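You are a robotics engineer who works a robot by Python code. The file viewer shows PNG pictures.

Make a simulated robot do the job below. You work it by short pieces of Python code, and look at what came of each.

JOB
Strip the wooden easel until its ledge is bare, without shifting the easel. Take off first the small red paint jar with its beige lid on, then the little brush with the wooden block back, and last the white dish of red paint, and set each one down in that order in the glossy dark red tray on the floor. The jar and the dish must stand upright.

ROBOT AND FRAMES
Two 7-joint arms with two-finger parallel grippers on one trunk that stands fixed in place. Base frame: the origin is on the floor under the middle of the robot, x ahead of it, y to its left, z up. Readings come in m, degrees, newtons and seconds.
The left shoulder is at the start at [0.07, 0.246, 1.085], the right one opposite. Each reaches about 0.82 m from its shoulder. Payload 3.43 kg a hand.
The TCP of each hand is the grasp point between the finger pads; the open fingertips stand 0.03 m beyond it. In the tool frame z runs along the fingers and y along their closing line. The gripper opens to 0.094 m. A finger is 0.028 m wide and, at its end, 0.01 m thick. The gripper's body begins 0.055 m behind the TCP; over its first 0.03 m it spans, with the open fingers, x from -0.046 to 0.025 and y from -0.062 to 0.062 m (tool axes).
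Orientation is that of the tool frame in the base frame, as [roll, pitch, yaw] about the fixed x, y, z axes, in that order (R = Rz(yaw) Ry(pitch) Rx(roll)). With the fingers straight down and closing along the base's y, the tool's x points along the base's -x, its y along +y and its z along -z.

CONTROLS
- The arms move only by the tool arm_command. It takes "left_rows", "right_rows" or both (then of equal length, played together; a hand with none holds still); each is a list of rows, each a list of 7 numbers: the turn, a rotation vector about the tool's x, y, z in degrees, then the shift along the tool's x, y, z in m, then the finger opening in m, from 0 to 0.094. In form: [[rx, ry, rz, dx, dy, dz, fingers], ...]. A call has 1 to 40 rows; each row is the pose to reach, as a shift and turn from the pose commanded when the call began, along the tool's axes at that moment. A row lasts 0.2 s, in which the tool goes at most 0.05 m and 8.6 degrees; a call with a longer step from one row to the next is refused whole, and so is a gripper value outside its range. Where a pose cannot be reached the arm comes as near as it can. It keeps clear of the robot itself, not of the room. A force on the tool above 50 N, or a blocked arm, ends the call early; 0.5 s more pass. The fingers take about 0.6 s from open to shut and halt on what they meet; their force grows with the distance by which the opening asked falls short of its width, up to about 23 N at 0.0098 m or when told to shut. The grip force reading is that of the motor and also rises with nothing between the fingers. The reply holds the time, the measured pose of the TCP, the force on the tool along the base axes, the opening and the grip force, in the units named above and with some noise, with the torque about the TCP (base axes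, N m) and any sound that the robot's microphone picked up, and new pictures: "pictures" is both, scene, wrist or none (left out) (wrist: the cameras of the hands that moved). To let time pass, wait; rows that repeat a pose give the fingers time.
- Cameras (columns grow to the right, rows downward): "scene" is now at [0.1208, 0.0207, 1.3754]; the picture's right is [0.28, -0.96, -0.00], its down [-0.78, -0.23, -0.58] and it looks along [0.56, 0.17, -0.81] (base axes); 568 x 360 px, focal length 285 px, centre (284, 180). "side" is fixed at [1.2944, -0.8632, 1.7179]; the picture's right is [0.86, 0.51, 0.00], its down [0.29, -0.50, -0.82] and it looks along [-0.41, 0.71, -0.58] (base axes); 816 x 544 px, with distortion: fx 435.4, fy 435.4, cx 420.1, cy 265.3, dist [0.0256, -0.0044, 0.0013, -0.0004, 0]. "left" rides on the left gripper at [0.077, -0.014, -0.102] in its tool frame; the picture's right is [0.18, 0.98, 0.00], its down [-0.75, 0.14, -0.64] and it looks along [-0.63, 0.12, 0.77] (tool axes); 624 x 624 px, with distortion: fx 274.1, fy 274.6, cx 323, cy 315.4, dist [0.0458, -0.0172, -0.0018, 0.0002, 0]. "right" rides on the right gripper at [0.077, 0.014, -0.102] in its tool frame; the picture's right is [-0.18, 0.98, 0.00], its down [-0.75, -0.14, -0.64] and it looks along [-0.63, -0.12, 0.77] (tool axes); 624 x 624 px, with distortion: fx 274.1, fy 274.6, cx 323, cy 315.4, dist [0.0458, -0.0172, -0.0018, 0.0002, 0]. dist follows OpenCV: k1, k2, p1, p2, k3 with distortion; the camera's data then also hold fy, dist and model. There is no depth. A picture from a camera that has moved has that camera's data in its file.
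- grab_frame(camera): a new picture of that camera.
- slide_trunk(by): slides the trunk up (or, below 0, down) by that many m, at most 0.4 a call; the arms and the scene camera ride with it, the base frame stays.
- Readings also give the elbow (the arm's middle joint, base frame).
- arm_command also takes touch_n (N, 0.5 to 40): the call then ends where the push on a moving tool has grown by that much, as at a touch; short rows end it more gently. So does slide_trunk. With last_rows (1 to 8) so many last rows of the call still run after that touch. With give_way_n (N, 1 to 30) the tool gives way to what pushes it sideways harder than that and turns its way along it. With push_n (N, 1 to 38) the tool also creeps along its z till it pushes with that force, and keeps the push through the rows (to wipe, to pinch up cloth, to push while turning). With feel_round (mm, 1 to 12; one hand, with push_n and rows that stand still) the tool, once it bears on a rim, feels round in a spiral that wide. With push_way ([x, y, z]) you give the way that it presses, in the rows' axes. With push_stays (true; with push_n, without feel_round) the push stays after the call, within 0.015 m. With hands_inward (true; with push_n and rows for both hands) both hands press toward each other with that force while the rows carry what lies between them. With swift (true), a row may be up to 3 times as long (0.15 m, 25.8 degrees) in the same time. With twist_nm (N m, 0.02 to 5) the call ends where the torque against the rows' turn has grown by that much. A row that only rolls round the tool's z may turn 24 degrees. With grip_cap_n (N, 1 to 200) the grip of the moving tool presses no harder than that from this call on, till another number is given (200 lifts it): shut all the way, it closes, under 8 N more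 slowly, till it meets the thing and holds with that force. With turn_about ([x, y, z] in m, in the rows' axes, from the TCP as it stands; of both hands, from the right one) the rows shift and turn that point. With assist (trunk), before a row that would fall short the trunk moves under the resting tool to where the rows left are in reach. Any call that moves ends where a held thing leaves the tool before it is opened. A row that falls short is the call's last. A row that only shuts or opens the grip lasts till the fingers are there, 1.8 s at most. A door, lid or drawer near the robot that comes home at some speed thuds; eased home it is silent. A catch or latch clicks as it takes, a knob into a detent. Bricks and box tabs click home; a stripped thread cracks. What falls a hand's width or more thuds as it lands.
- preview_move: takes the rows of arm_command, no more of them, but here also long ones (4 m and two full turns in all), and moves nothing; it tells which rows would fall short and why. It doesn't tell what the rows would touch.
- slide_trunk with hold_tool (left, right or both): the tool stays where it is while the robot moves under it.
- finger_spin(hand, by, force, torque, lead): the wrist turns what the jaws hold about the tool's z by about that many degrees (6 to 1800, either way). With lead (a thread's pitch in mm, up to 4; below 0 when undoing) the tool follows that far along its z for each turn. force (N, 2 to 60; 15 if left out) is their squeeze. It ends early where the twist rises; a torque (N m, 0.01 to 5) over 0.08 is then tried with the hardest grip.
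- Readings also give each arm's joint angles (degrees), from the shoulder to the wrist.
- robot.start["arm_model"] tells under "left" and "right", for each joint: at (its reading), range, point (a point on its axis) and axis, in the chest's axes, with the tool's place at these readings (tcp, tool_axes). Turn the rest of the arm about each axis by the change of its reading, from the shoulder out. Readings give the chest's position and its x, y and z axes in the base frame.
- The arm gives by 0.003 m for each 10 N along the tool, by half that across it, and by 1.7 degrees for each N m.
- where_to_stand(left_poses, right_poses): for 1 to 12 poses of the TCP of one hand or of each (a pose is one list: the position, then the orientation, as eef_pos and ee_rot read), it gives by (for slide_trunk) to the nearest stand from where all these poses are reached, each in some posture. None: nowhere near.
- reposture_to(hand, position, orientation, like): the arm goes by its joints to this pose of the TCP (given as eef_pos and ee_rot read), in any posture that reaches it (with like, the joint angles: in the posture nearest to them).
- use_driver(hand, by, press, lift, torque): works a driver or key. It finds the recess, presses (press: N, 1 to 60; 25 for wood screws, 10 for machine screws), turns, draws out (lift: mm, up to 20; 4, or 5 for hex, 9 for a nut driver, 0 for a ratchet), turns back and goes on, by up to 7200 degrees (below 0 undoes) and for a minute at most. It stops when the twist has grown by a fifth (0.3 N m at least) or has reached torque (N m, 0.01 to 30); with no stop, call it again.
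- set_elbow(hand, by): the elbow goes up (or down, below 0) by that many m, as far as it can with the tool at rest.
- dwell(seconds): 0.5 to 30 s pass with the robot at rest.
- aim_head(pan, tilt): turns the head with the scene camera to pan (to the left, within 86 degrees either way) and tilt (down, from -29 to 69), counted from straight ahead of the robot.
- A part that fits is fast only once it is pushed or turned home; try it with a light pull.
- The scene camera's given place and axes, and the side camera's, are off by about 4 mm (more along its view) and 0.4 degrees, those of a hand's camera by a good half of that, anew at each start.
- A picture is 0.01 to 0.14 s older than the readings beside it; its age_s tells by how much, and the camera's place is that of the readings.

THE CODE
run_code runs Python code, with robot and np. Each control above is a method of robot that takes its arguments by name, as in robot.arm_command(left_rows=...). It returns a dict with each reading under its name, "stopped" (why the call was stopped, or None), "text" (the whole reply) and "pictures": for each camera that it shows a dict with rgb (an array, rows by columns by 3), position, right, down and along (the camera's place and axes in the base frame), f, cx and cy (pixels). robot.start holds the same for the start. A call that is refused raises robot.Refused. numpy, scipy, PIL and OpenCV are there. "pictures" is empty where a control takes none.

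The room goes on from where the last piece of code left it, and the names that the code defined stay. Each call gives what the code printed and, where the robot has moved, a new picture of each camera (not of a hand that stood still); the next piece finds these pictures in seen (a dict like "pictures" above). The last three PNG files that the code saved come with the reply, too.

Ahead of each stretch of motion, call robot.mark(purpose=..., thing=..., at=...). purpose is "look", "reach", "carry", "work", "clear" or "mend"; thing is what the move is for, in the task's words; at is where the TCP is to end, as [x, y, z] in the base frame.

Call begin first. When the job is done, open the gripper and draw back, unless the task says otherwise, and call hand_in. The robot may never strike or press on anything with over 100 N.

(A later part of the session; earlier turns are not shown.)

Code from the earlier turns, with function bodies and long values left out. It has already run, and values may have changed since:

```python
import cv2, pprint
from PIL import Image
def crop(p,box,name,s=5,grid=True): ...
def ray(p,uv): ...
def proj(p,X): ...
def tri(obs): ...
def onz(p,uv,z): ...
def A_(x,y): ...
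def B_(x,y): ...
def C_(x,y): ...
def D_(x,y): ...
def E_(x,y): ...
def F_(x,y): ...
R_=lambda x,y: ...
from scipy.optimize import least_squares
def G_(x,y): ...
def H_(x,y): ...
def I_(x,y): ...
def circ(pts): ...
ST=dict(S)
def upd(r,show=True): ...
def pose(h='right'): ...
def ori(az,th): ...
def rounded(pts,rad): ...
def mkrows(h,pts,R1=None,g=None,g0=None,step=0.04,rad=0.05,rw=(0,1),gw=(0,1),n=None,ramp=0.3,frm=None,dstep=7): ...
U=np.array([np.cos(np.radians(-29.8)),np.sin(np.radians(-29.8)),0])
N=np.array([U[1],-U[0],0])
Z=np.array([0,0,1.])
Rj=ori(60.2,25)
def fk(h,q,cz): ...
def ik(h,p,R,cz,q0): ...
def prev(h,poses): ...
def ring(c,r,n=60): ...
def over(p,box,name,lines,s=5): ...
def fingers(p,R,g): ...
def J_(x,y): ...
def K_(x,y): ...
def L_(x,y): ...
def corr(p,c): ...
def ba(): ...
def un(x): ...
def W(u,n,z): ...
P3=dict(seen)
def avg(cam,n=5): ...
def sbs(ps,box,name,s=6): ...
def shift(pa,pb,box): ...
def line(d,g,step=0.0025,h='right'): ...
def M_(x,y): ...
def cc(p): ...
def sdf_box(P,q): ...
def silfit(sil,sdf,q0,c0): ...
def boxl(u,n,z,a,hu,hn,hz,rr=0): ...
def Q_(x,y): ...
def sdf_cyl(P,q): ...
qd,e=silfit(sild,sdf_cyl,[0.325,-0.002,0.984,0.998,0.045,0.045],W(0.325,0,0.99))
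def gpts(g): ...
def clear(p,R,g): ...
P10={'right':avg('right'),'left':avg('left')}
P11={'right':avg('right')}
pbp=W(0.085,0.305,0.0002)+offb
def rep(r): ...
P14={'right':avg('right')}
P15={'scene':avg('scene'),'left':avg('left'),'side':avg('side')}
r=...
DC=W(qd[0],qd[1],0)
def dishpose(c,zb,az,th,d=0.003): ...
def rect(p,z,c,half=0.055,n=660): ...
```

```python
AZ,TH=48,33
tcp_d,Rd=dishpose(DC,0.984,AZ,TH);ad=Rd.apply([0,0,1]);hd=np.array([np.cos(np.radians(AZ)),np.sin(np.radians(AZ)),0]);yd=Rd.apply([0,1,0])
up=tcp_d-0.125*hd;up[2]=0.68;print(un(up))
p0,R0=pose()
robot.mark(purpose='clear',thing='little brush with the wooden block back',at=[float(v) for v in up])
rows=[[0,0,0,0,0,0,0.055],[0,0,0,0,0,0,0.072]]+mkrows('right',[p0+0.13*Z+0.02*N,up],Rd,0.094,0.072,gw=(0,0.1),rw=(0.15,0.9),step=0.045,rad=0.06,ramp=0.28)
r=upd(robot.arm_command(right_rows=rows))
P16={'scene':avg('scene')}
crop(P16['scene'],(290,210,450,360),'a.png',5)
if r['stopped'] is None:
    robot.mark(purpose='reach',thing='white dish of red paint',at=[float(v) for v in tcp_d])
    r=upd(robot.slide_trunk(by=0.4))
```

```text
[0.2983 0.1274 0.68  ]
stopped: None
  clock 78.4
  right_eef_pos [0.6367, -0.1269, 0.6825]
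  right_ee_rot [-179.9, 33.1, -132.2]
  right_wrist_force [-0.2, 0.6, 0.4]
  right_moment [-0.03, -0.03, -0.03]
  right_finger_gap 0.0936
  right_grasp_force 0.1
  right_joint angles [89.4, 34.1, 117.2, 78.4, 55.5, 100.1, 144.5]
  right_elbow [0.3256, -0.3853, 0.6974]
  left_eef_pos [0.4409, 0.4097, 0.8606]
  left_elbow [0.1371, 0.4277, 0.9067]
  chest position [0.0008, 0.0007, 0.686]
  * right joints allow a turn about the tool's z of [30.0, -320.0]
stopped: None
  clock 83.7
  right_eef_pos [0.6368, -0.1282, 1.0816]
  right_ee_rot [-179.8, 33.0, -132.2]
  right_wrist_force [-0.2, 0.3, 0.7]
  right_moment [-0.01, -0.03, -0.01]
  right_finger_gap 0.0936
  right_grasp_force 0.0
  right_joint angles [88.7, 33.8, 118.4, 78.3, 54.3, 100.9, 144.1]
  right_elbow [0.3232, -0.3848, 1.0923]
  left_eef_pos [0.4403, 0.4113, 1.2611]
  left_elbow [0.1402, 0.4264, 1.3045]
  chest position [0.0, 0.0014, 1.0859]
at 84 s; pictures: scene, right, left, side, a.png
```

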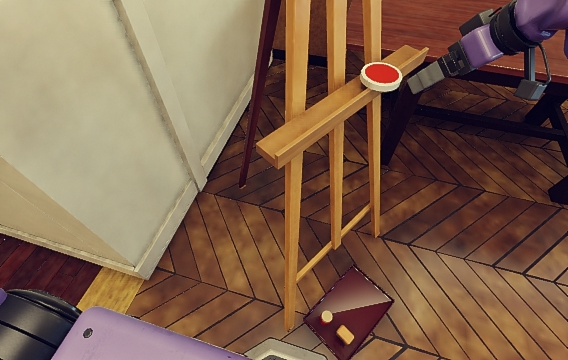

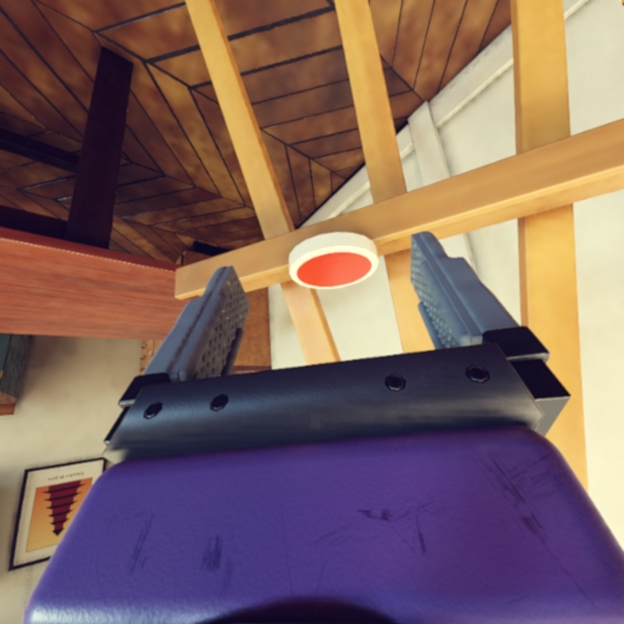

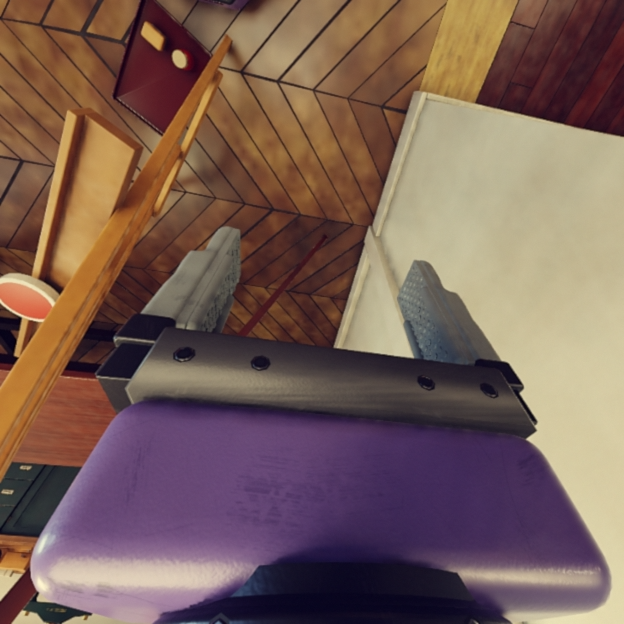

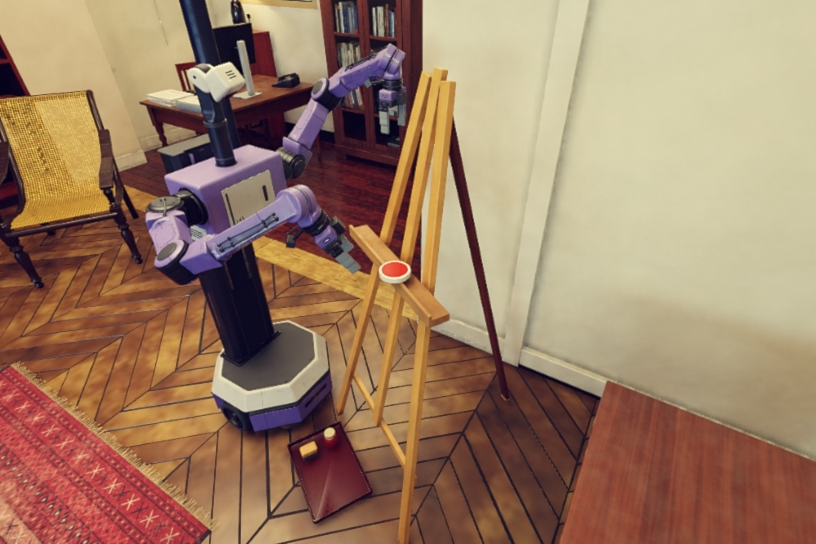

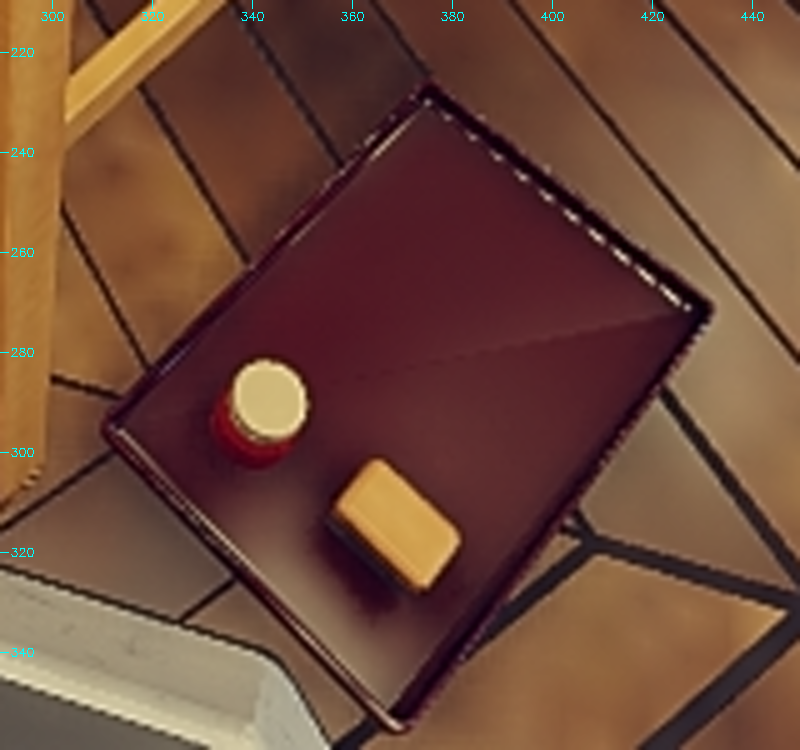

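```python
P17={'right':avg('right')}
robot.mark(purpose='reach',thing='white dish of red paint',at=[float(v) for v in tcp_d])
rows=mkrows('right',[tcp_d-0.05*ad-0.01*hd,tcp_d-0.028*ad],Rd,0.094,step=0.025,rad=0.04,ramp=0.45)
r=upd(robot.arm_command(right_rows=rows))
P18={'right':avg('right'),'left':avg('left')}
Ls=[ring(W(qd[0],qd[1],z),0.045) for z in qd[2:4]]+fingers(*pose(),0.094)
over(cc(P18['right']),(180,140,470,330),'a.png',Ls,5)
crop(P18['right'],(180,140,470,330),'b.png',5)
```

```text
stopped: None
  clock 86.1
  right_eef_pos [0.7122, -0.0481, 1.0407]
  right_ee_rot [-179.9, 33.0, -131.9]
  right_wrist_force [0.3, 0.1, 0.2]
  right_moment [-0.01, 0.02, 0.02]
  right_finger_gap 0.0936
  right_grasp_force 0.0
  right_joint angles [90.6, 10.9, 115.5, 46.6, 53.3, 91.6, 137.9]
  right_elbow [0.3594, -0.2762, 1.0995]
  left_eef_pos [0.4404, 0.4114, 1.2616]
  left_elbow [0.1383, 0.4235, 1.3035]
  chest position [0.0001, 0.0015, 1.0858]
  * right joints allow a turn about the tool's z of [40.0, -310.0]
at 86 s; pictures: scene, right, side, a.png, b.png
```

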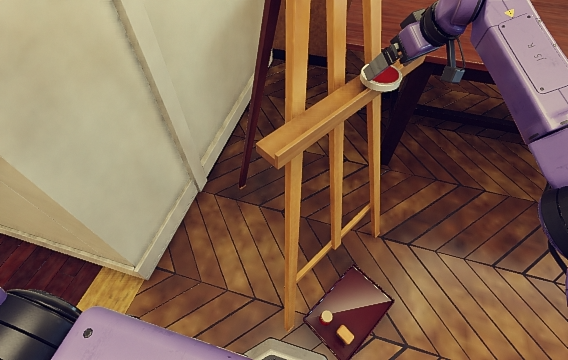

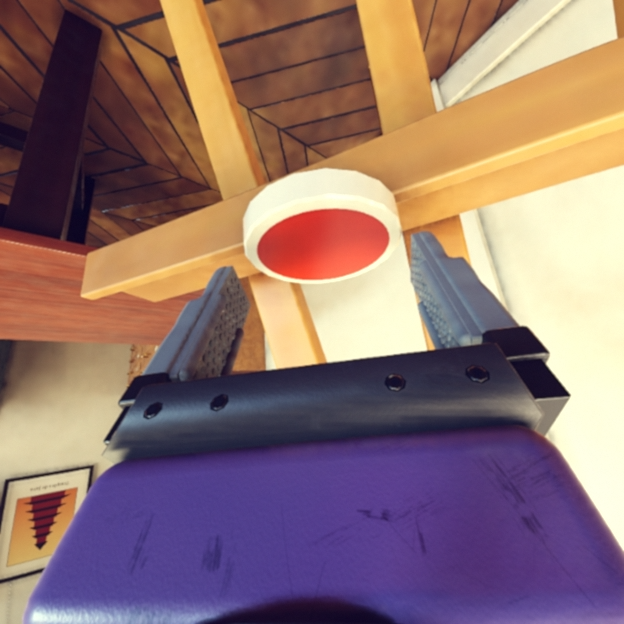

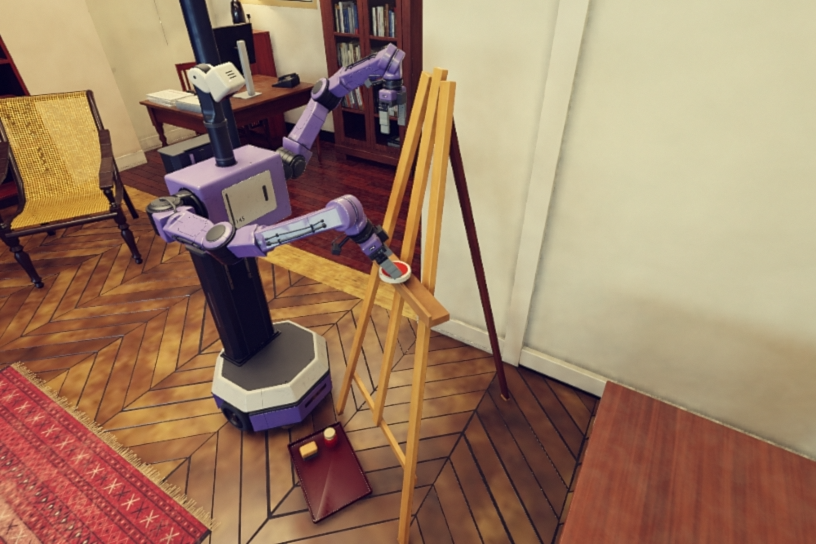

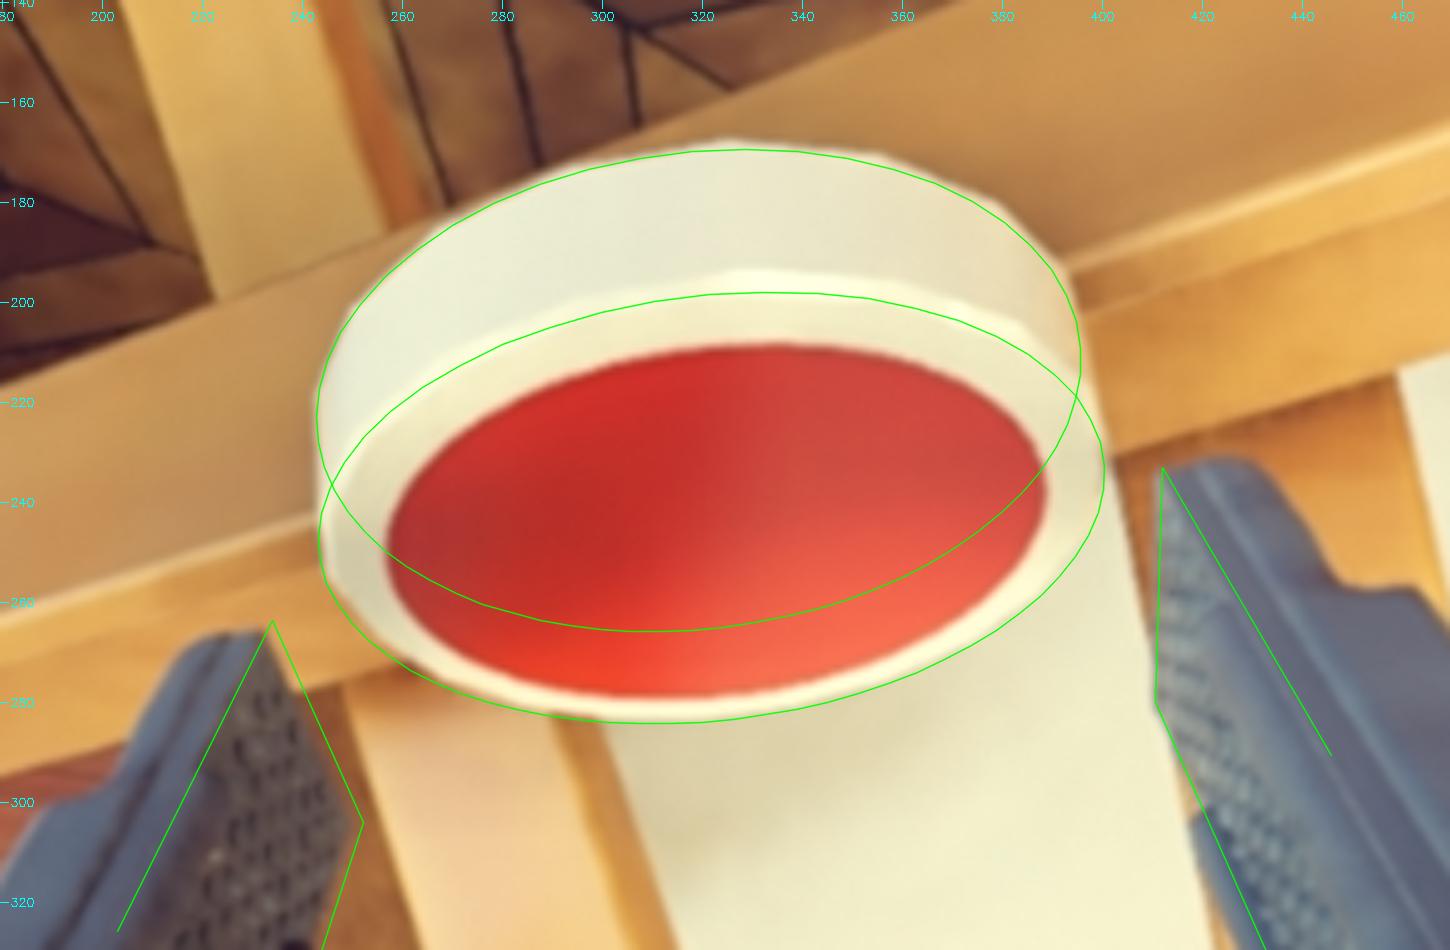

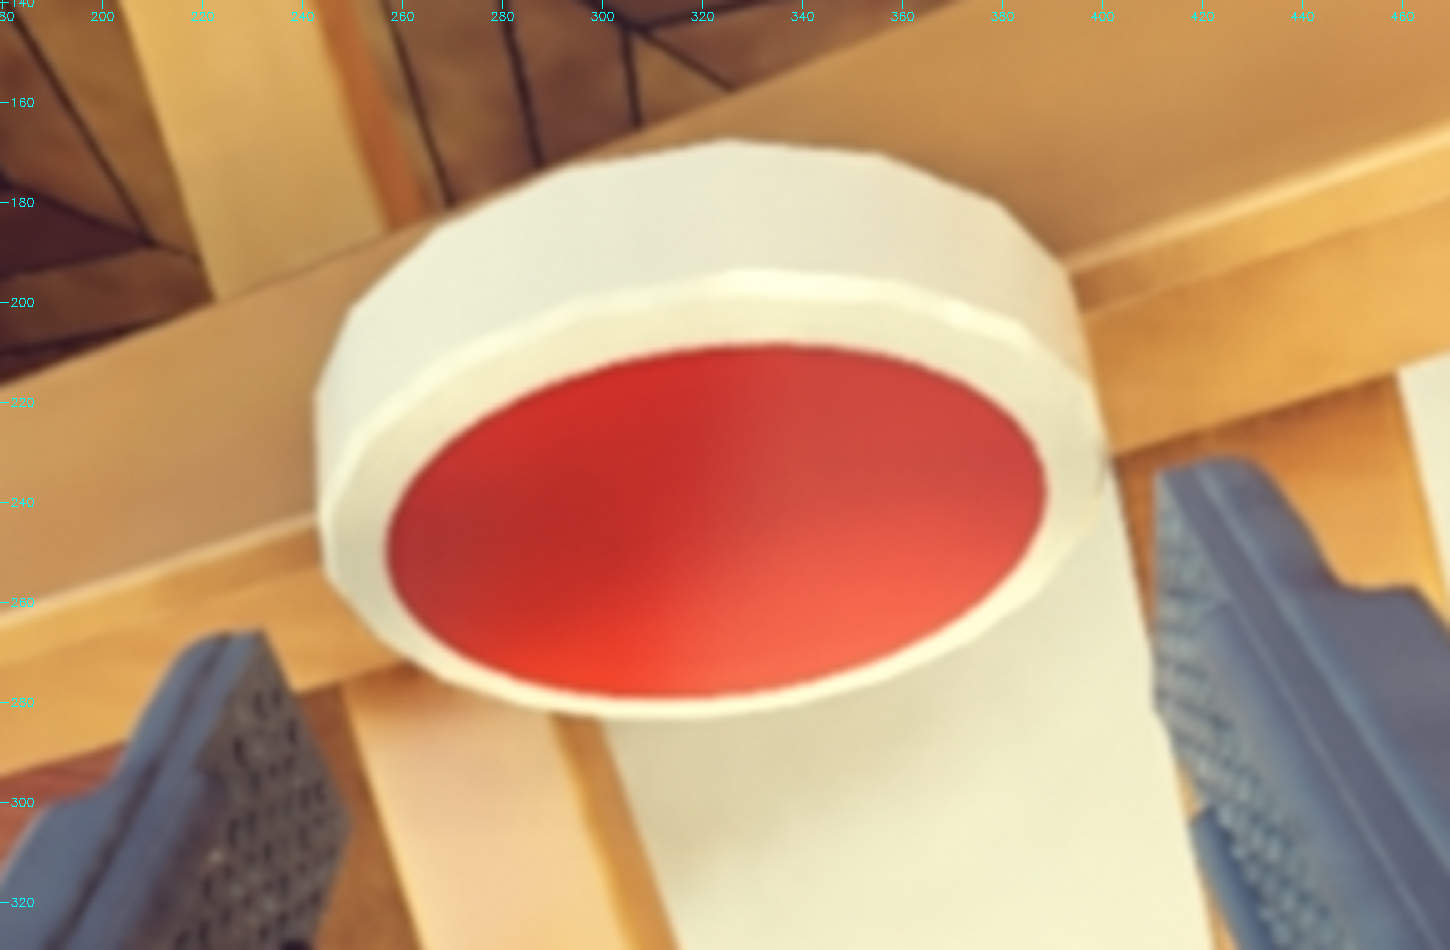

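```python
def redpts(p,guess):
    uv=proj(cc(p),ring(guess,0.046));x0,y0=np.maximum(uv.min(0)-8,0).astype(int);x1,y1=(uv.max(0)+8).astype(int)
    im=cv2.resize(p['rgb'][y0:y1,x0:x1].astype(np.float32),None,fx=4,fy=4,interpolation=cv2.INTER_CUBIC)
    m=((im[...,1]/(im[...,0]+1))<0.66).astype(np.uint8)
    n,lab=cv2.connectedComponents(m);c=(proj(cc(p),guess)[0]-[x0,y0])*4
    m=(lab==lab[int(c[1]),int(c[0])]).astype(np.uint8)
    ct=max(cv2.findContours(m,cv2.RETR_EXTERNAL,cv2.CHAIN_APPROX_NONE)[0],key=len)[:,0]
    q=(ct+.5)/4-.5+[x0,y0];q=q[q[:,0]>3];return q[::max(1,len(q)//80)]
g0=DC+0.9996*Z
views=[P3['right'],P10['right'],P14['right'],P17['right'],P18['right']]
RP=[redpts(p,g0) for p in views]
for z in(0.998,0.9995,1.001):
    print(z)
    for p,q in zip(views,RP):
        c,e=circ([onz(cc(p),uv,z) for uv in q]);print('  ',un(np.r_[c[:2],z]),round(c[2],4),round(e,4))
def tipy(p,p0,R0,pts):
    out=[]
    for uv in pts:
        o,v=ray(cc(p),uv);o=R0.inv().apply(o-p0);v=R0.inv().apply(v);out.append(o+v*(0.03-o[2])/v[2])
    return np.array(out)
T_=lambda x,y:(180+x/5-.5,140+y/5-.5)
TIP=[T_(264,632),T_(305,720),T_(350,820),T_(1156,480),T_(1154,590),T_(1153,700)]
p0,R0=pose();tp=tipy(P18['right'],p0,R0,TIP);print(tp,tp[:,1].mean())
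c,e=circ([onz(cc(P18['right']),uv,0.9995) for uv in RP[-1]]);print('paint in tool',R0.inv().apply(np.r_[c[:2],0.9995]-p0))
vb=[onz(cc(P18['right']),T_(*q),0.9835) for q in[(315,400),(352,305),(437,228),(567,167),(728,138),(882,152),(1003,203),(1070,272)]]
cb,e=circ(vb);print(cb,e,R0.inv().apply(np.r_[cb[:2],0.9835]-p0),[round(np.degrees(np.arctan2(v[1]-cb[1],v[0]-cb[0]))) for v in vb])
```

```text
0.998
   [ 0.3322 -0.0071  0.998 ] 0.0375 0.0012
   [ 0.3279 -0.0034  0.998 ] 0.0386 0.0003
   [ 0.3274 -0.003   0.998 ] 0.0384 0.0003
   [ 0.326  -0.0027  0.998 ] 0.0367 0.0016
   [ 0.3266 -0.0041  0.998 ] 0.0383 0.0008
0.9995
   [ 0.3289 -0.0045  0.9995] 0.0371 0.0012
   [ 0.3265 -0.002   0.9995] 0.0381 0.0003
   [ 0.3258 -0.0018  0.9995] 0.0379 0.0003
   [0.3251 0.0002 0.9995] 0.0363 0.0016
   [ 0.3258 -0.0016  0.9995] 0.0376 0.0008
1.001
   [ 0.3257 -0.0019  1.001 ] 0.0366 0.0012
   [ 0.3251 -0.0006  1.001 ] 0.0376 0.0003
   [ 0.3242 -0.0005  1.001 ] 0.0373 0.0003
   [0.3243 0.0031 1.001 ] 0.0358 0.0015
   [0.325  0.0008 1.001 ] 0.037 0.0008
[[ 0.0127 -0.0485  0.03  ]
 [ 0.0012 -0.0484  0.03  ]
 [-0.0134 -0.0484  0.03  ]
 [ 0.0127  0.0465  0.03  ]
 [ 0.0003  0.0466  0.03  ]
 [-0.0137  0.0468  0.03  ]] -0.000907153488410342
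paint in tool [ 0.004  -0.      0.0465]
[ 0.7277 -0.0306  0.046 ] 9.345088325778128e-05 [0.0115 0.0002 0.0607] [-70, -90, -107, -125, -144, -162, 180, 163]
at 86 s; pictures: none, as the robot has not moved
```

```python
AZ=45;hd=np.array([np.cos(np.radians(AZ)),np.sin(np.radians(AZ)),0])
DC2=np.r_[(c[:2]+cb[:2])/2,0]+0.0009*yd
tcp_d,Rd=dishpose(DC2,0.9835,AZ,TH);ad=Rd.apply([0,0,1]);yd=Rd.apply([0,1,0])
robot.mark(purpose='reach',thing='white dish of red paint',at=[float(v) for v in tcp_d])
r=upd(robot.arm_command(right_rows=mkrows('right',[tcp_d-0.0205*ad],Rd,0.094,n=3)),False)
def meas():
    p=avg('right');p0,R0=pose();tp=tipy(p,p0,R0,TIP)
    c,e=circ([onz(cc(p),uv,0.9995) for uv in redpts(p,g0)]);t=R0.inv().apply(np.r_[c[:2],0.9995]-p0)
    print('paint in tool',t,'r',c[2],e,'tips',tp[:,1].mean(),'offset',t[1]-tp[:,1].mean(),ST['right_eef_pos'],ST['right_ee_rot'])
    return p,t[1]-tp[:,1].mean()
p19,dy=meas()
crop(p19,(180,140,470,330),'a.png',5)
```

```text
paint in tool [ 0.0057 -0.0029  0.038 ] r 0.03735035466610795 0.0008595276504993268 tips -0.0014565379004431132 offset -0.0014106850579770126 [0.7133, -0.0432, 1.0345] [-179.9, 33.0, -134.8]
at 87 s; pictures: scene, right, side, a.png
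```

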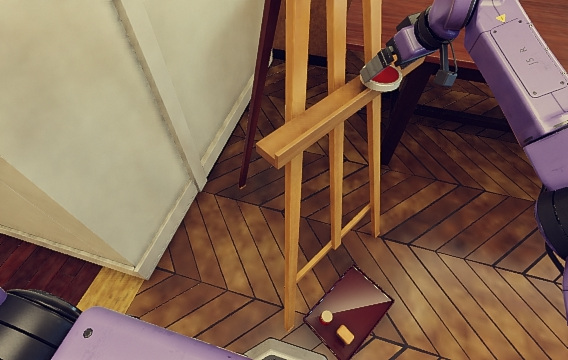

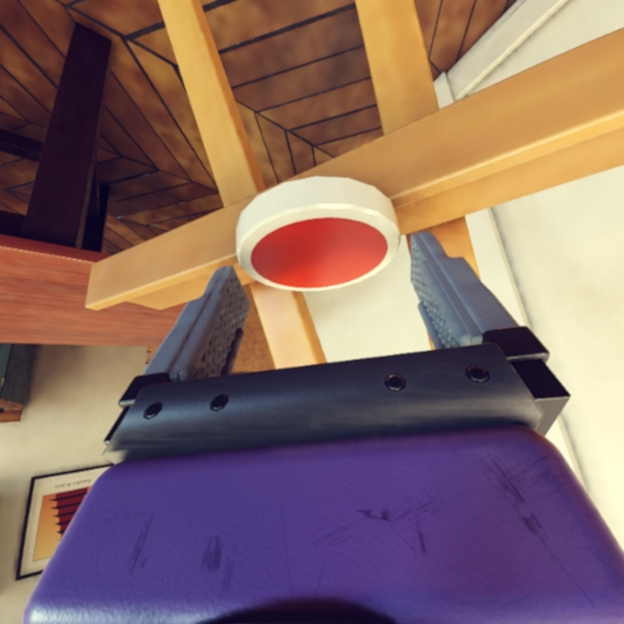

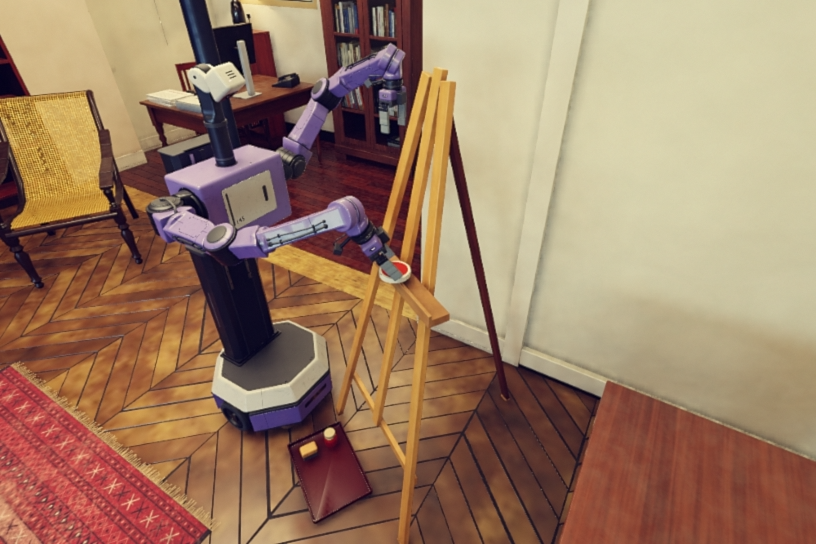

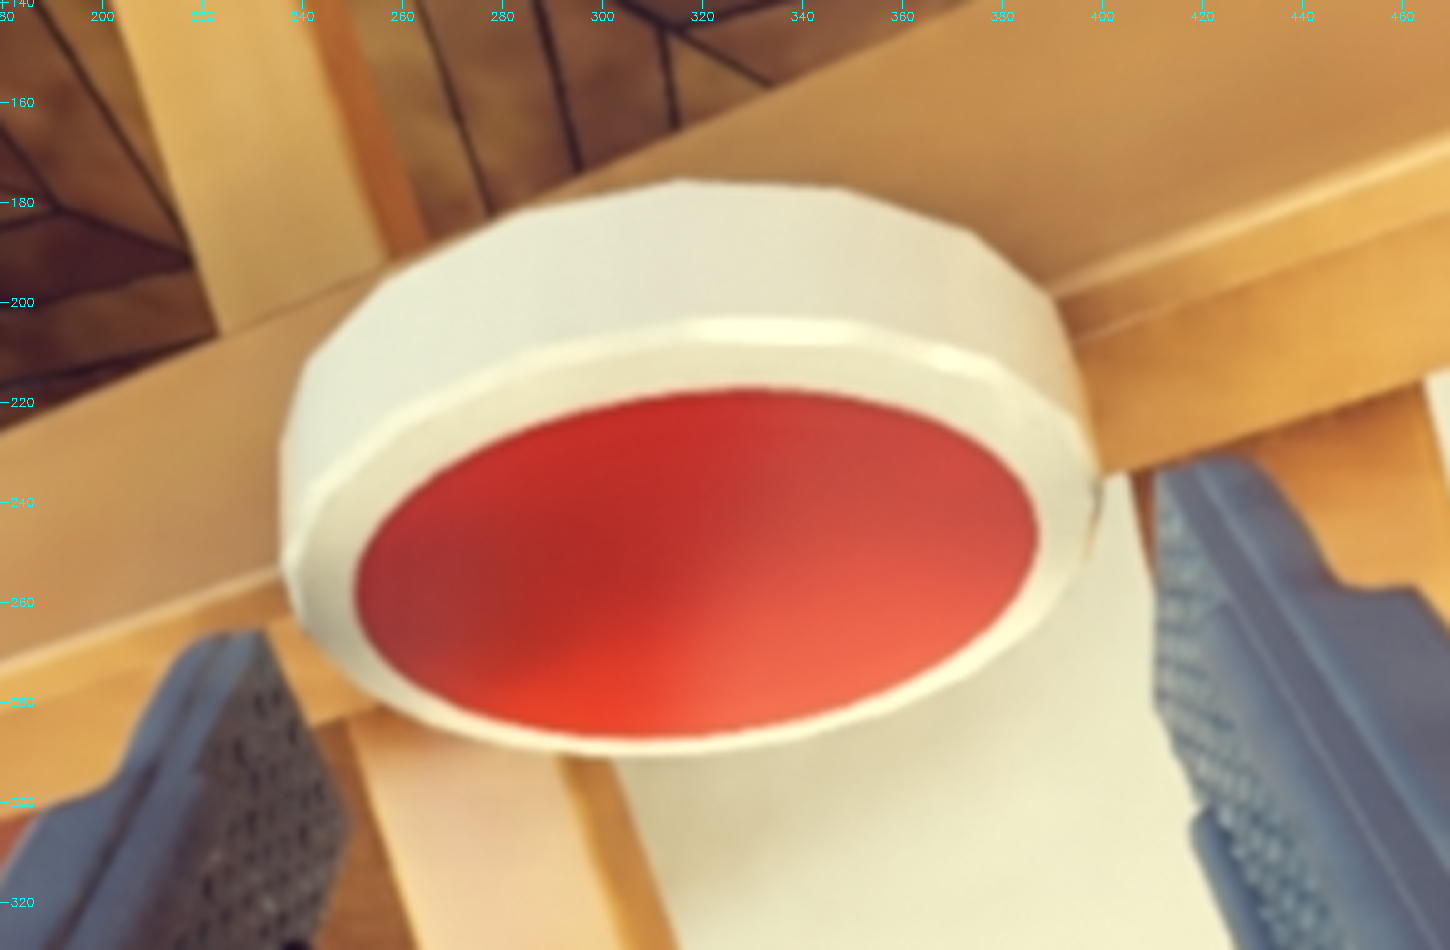

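```python
robot.mark(purpose='reach',thing='white dish of red paint',at=[float(v) for v in tcp_d])
r=upd(robot.arm_command(right_rows=[[0,0,0,0,-0.0006,0.0015,0.094],[0,0,0,0,-0.0011,0.003,0.094],[0,0,0,0,-0.0011,0.005,0.094]]),False)
p20,dy=meas()
crop(p20,(180,140,470,330),'a.png',5)
```

```text
paint in tool [ 0.0046 -0.001   0.033 ] r 0.03707977748844921 0.0007056638733009685 tips -0.0015256952932834512 offset 0.0005639647448787427 [0.7154, -0.0433, 1.0297] [-179.9, 33.0, -134.8]
at 88 s; pictures: scene, right, side, a.png
```

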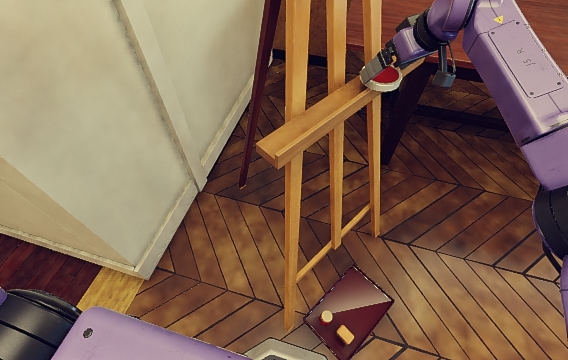

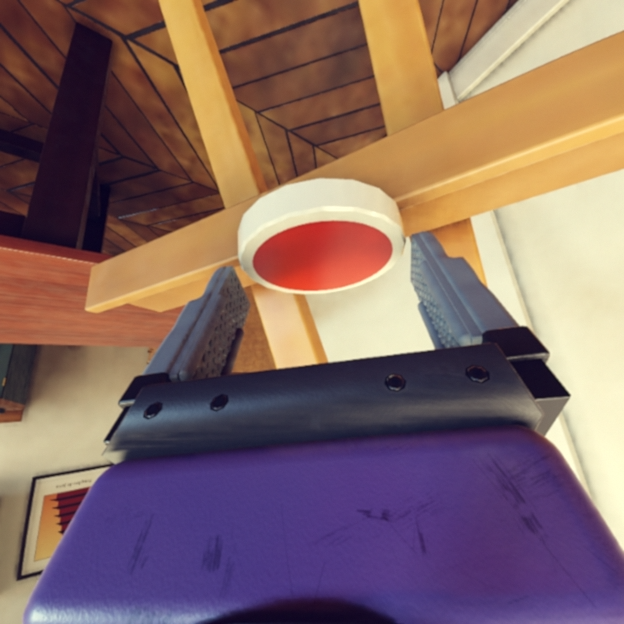

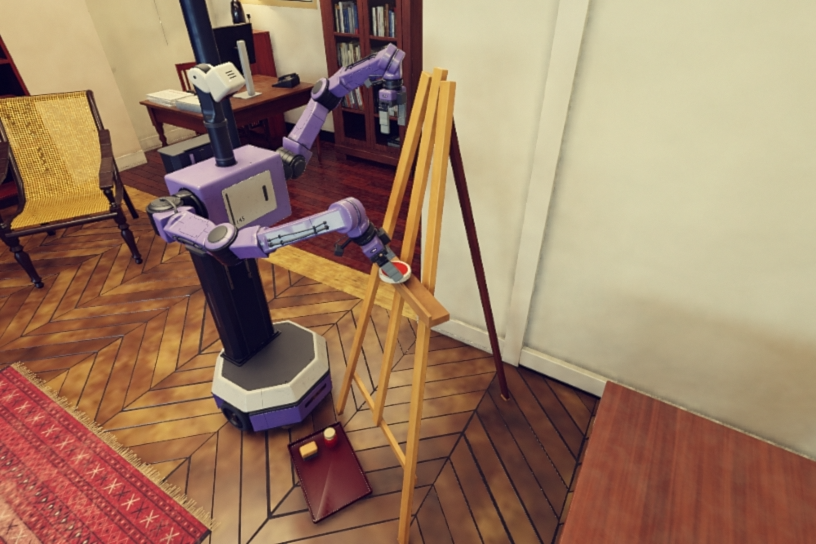

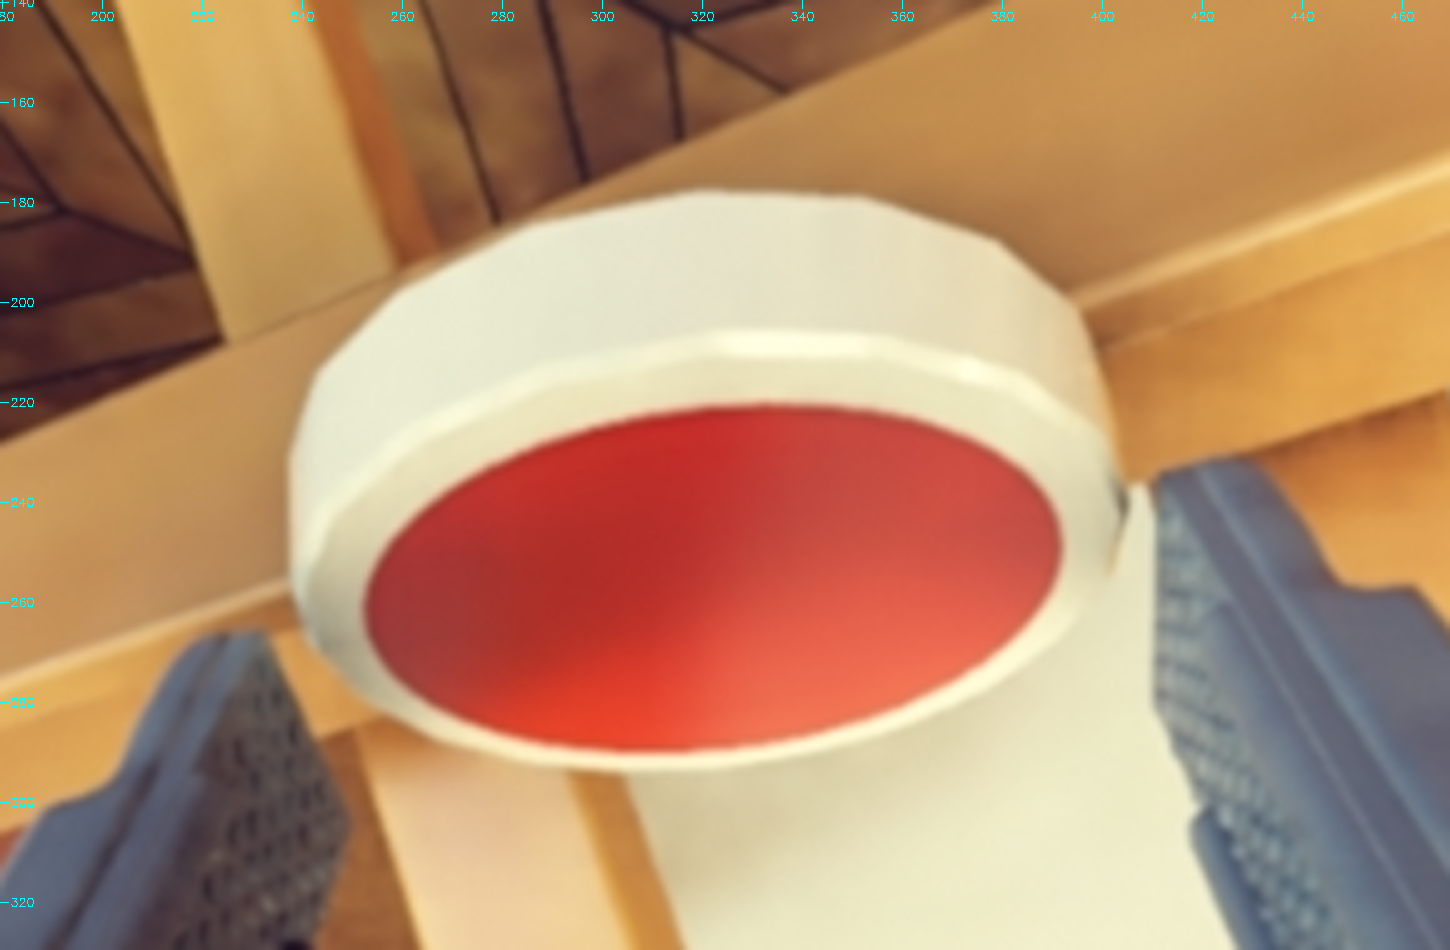

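```python
robot.mark(purpose='reach',thing='white dish of red paint',at=[float(v) for v in tcp_d])
r=upd(robot.arm_command(right_rows=[[0,0,0,0,0.0002*i/5,0.008*i/5,0.094] for i in range(1,6)],touch_n=2),False);print(r['stopped'])
p21,dy=meas()
crop(p21,(180,140,470,330),'a.png',5)
```

```text
None
paint in tool [ 0.0075 -0.0005  0.0234] r 0.036712454886326 0.0009142961576507069 tips -0.0006061485030164696 offset 9.514349555927765e-05 [0.7194, -0.0388, 1.0232] [-179.9, 33.0, -134.8]
at 90 s; pictures: scene, right, side, a.png
```

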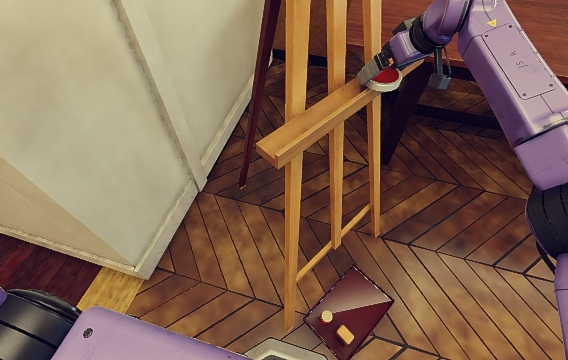

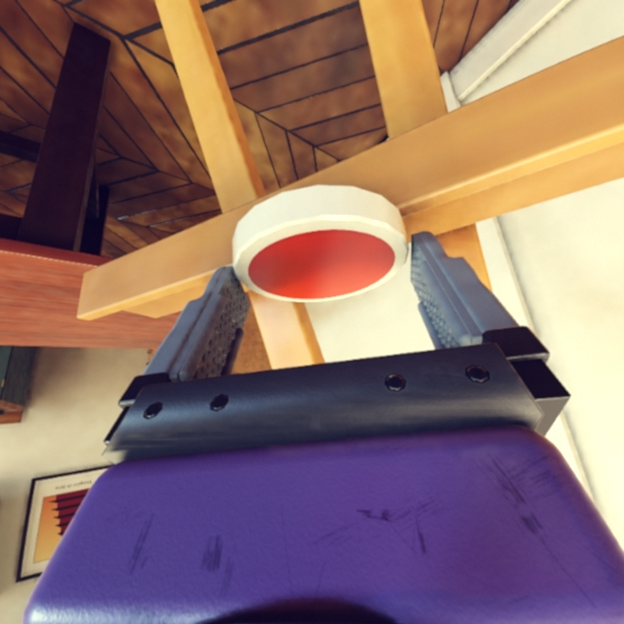

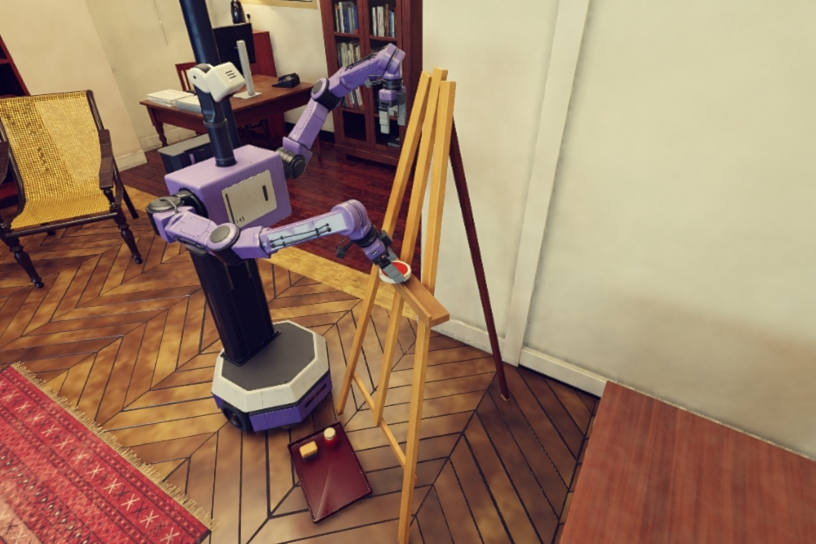

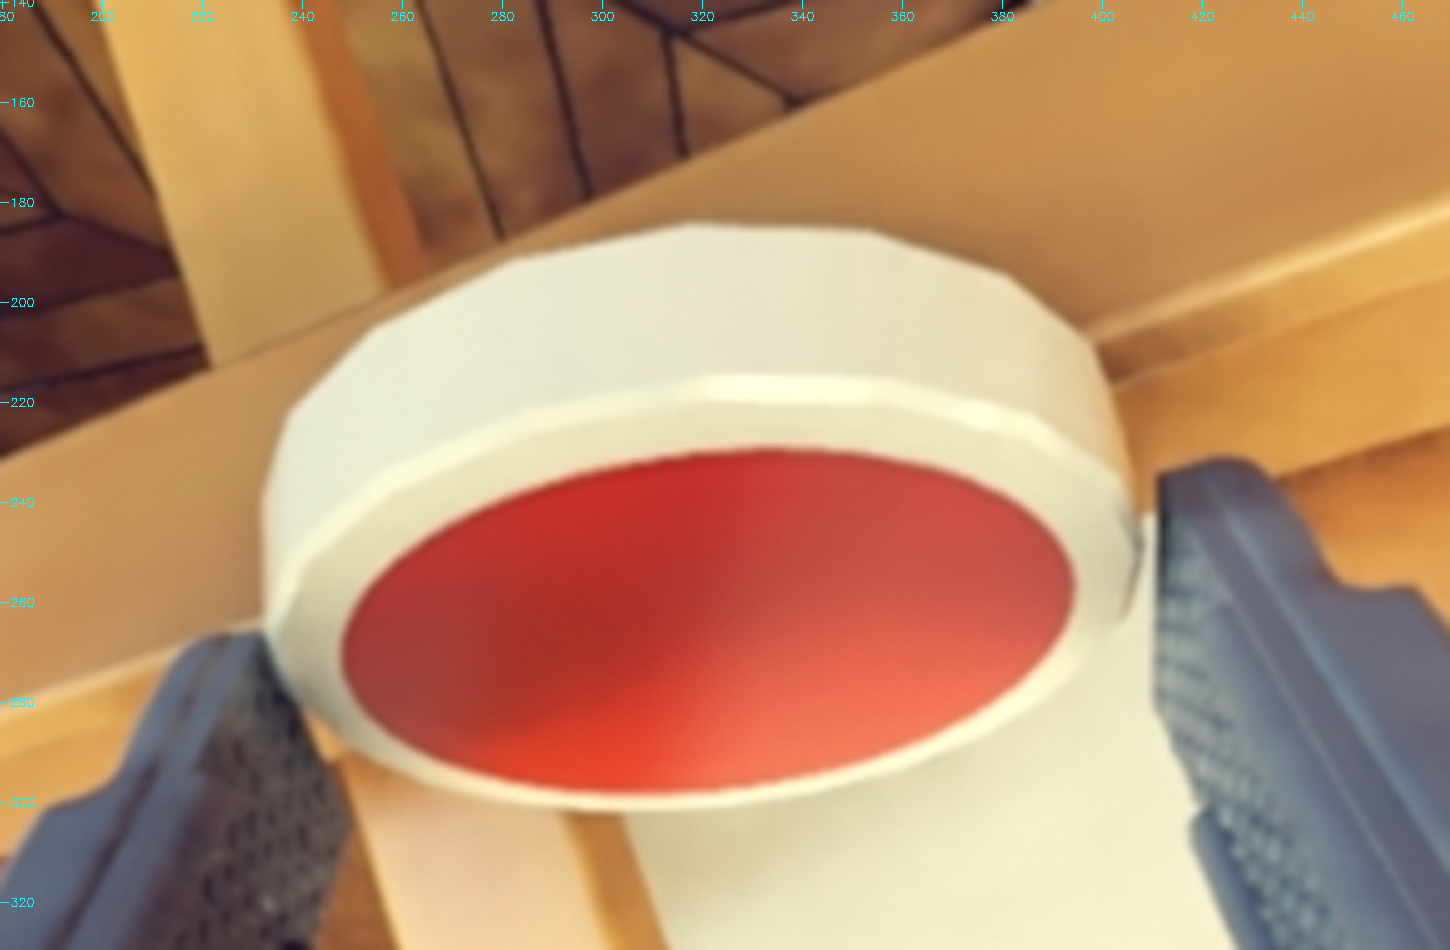

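```python
VB={18:(P18['right'],[(315,400),(352,305),(437,228),(567,167),(728,138),(882,152),(1003,203),(1070,272)]),
19:(p19,[(279,452),(305,362),(387,280),(518,211),(680,178),(843,187),(974,232),(1053,297)]),
20:(p20,[(288,467),(318,373),(400,292),(536,222),(704,188),(868,196),(1001,241),(1080,307)]),
21:(p21,[(262,510),(290,412),(373,328),(512,260),(690,222),(868,229),(1008,273),(1092,340)])}
def verts(q):
    x,y,z,r,ph,tx,ty=q;a=np.radians(-72-18*np.arange(8))+ph
    d=r*np.c_[np.cos(a),np.sin(a)];return np.c_[x+d[:,0],y+d[:,1],z+d@[tx,ty]]
V11=[(60,113),(360,125),(690,210),(965,338),(1170,475),(1290,612)]
def f(q):
    V=verts(q);res=[]
    for p,pts in VB.values():res+=list((proj(cc(p),V)-np.array([T_(*w) for w in pts])).ravel())
    res+=list((proj(cc(P11['right']),V[2:])-(np.array(V11)/6-.5+[0,140])).ravel()*0.5)
    return np.array(res)
s=least_squares(f,[0.7277,-0.0306,0.9835,0.046,0,0,0],x_scale=0.01,loss='soft_l1');print(s.x,np.sqrt(np.mean(s.fun**2)),np.round(s.fun[-12:],1))
p0,R0=pose()
for k,(p,pts) in VB.items():
  for rr_ in(0.0455,0.0465):
    t=least_squares(lambda q:(proj(cc(p),verts([*q[:3],rr_,*q[3:]]))-np.array([T_(*w) for w in pts])).ravel(),[0.7277,-0.0306,0.9835,0,0,0],x_scale=0.01)
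    print(k,rr_,t.x,round(np.sqrt(np.mean(t.fun**2)),2))
C=p0+R0.apply([0.0127,0,0.03]);print('corner',C,(s.x[:3]-C)@hd,(s.x[:3]-C)[2])
pl=avg('left');sbs([P15['left'],pl],(0,240,110,360),'a.png',6)
sbs([P15['side'],avg('side')],(365,240,430,300),'b.png',10)
sbs([P15['scene'],avg('scene')],(345,45,415,105),'c.png',10)
```

```text
[ 0.7495 -0.0146  0.9658  0.0551 -0.0092  0.019  -0.006 ] 2.6876112865697386 [ 5.6 10.  -1.6  3.7 -5.  -2.4 -2.9 -6.4  0.8 -7.8  5.2 -8.1]
18 0.0455 [ 0.7262 -0.0321  0.9856  0.0095  0.0097  0.0052] 0.42
18 0.0465 [ 0.7285 -0.0299  0.9835  0.0095  0.0097  0.0052] 0.42
19 0.0455 [ 0.7272 -0.0333  0.9845 -0.0054  0.0179 -0.0037] 0.26
19 0.0465 [ 0.7296 -0.0314  0.9825 -0.0054  0.0179 -0.0037] 0.26
20 0.0455 [ 0.7271 -0.0328  0.9842 -0.0073  0.0177 -0.0055] 0.33
20 0.0465 [ 0.7295 -0.0309  0.9823 -0.0073  0.0177 -0.0055] 0.33
21 0.0455 [ 0.7264 -0.0325  0.9835  0.0044  0.0167 -0.002 ] 0.47
21 0.0465 [ 0.7287 -0.0306  0.9817  0.0044  0.0167 -0.002 ] 0.47
corner [ 0.7234 -0.0348  0.9911] 0.032715539881841026 -0.02534321797658723
at 90 s; pictures: a.png, b.png, c.png
```

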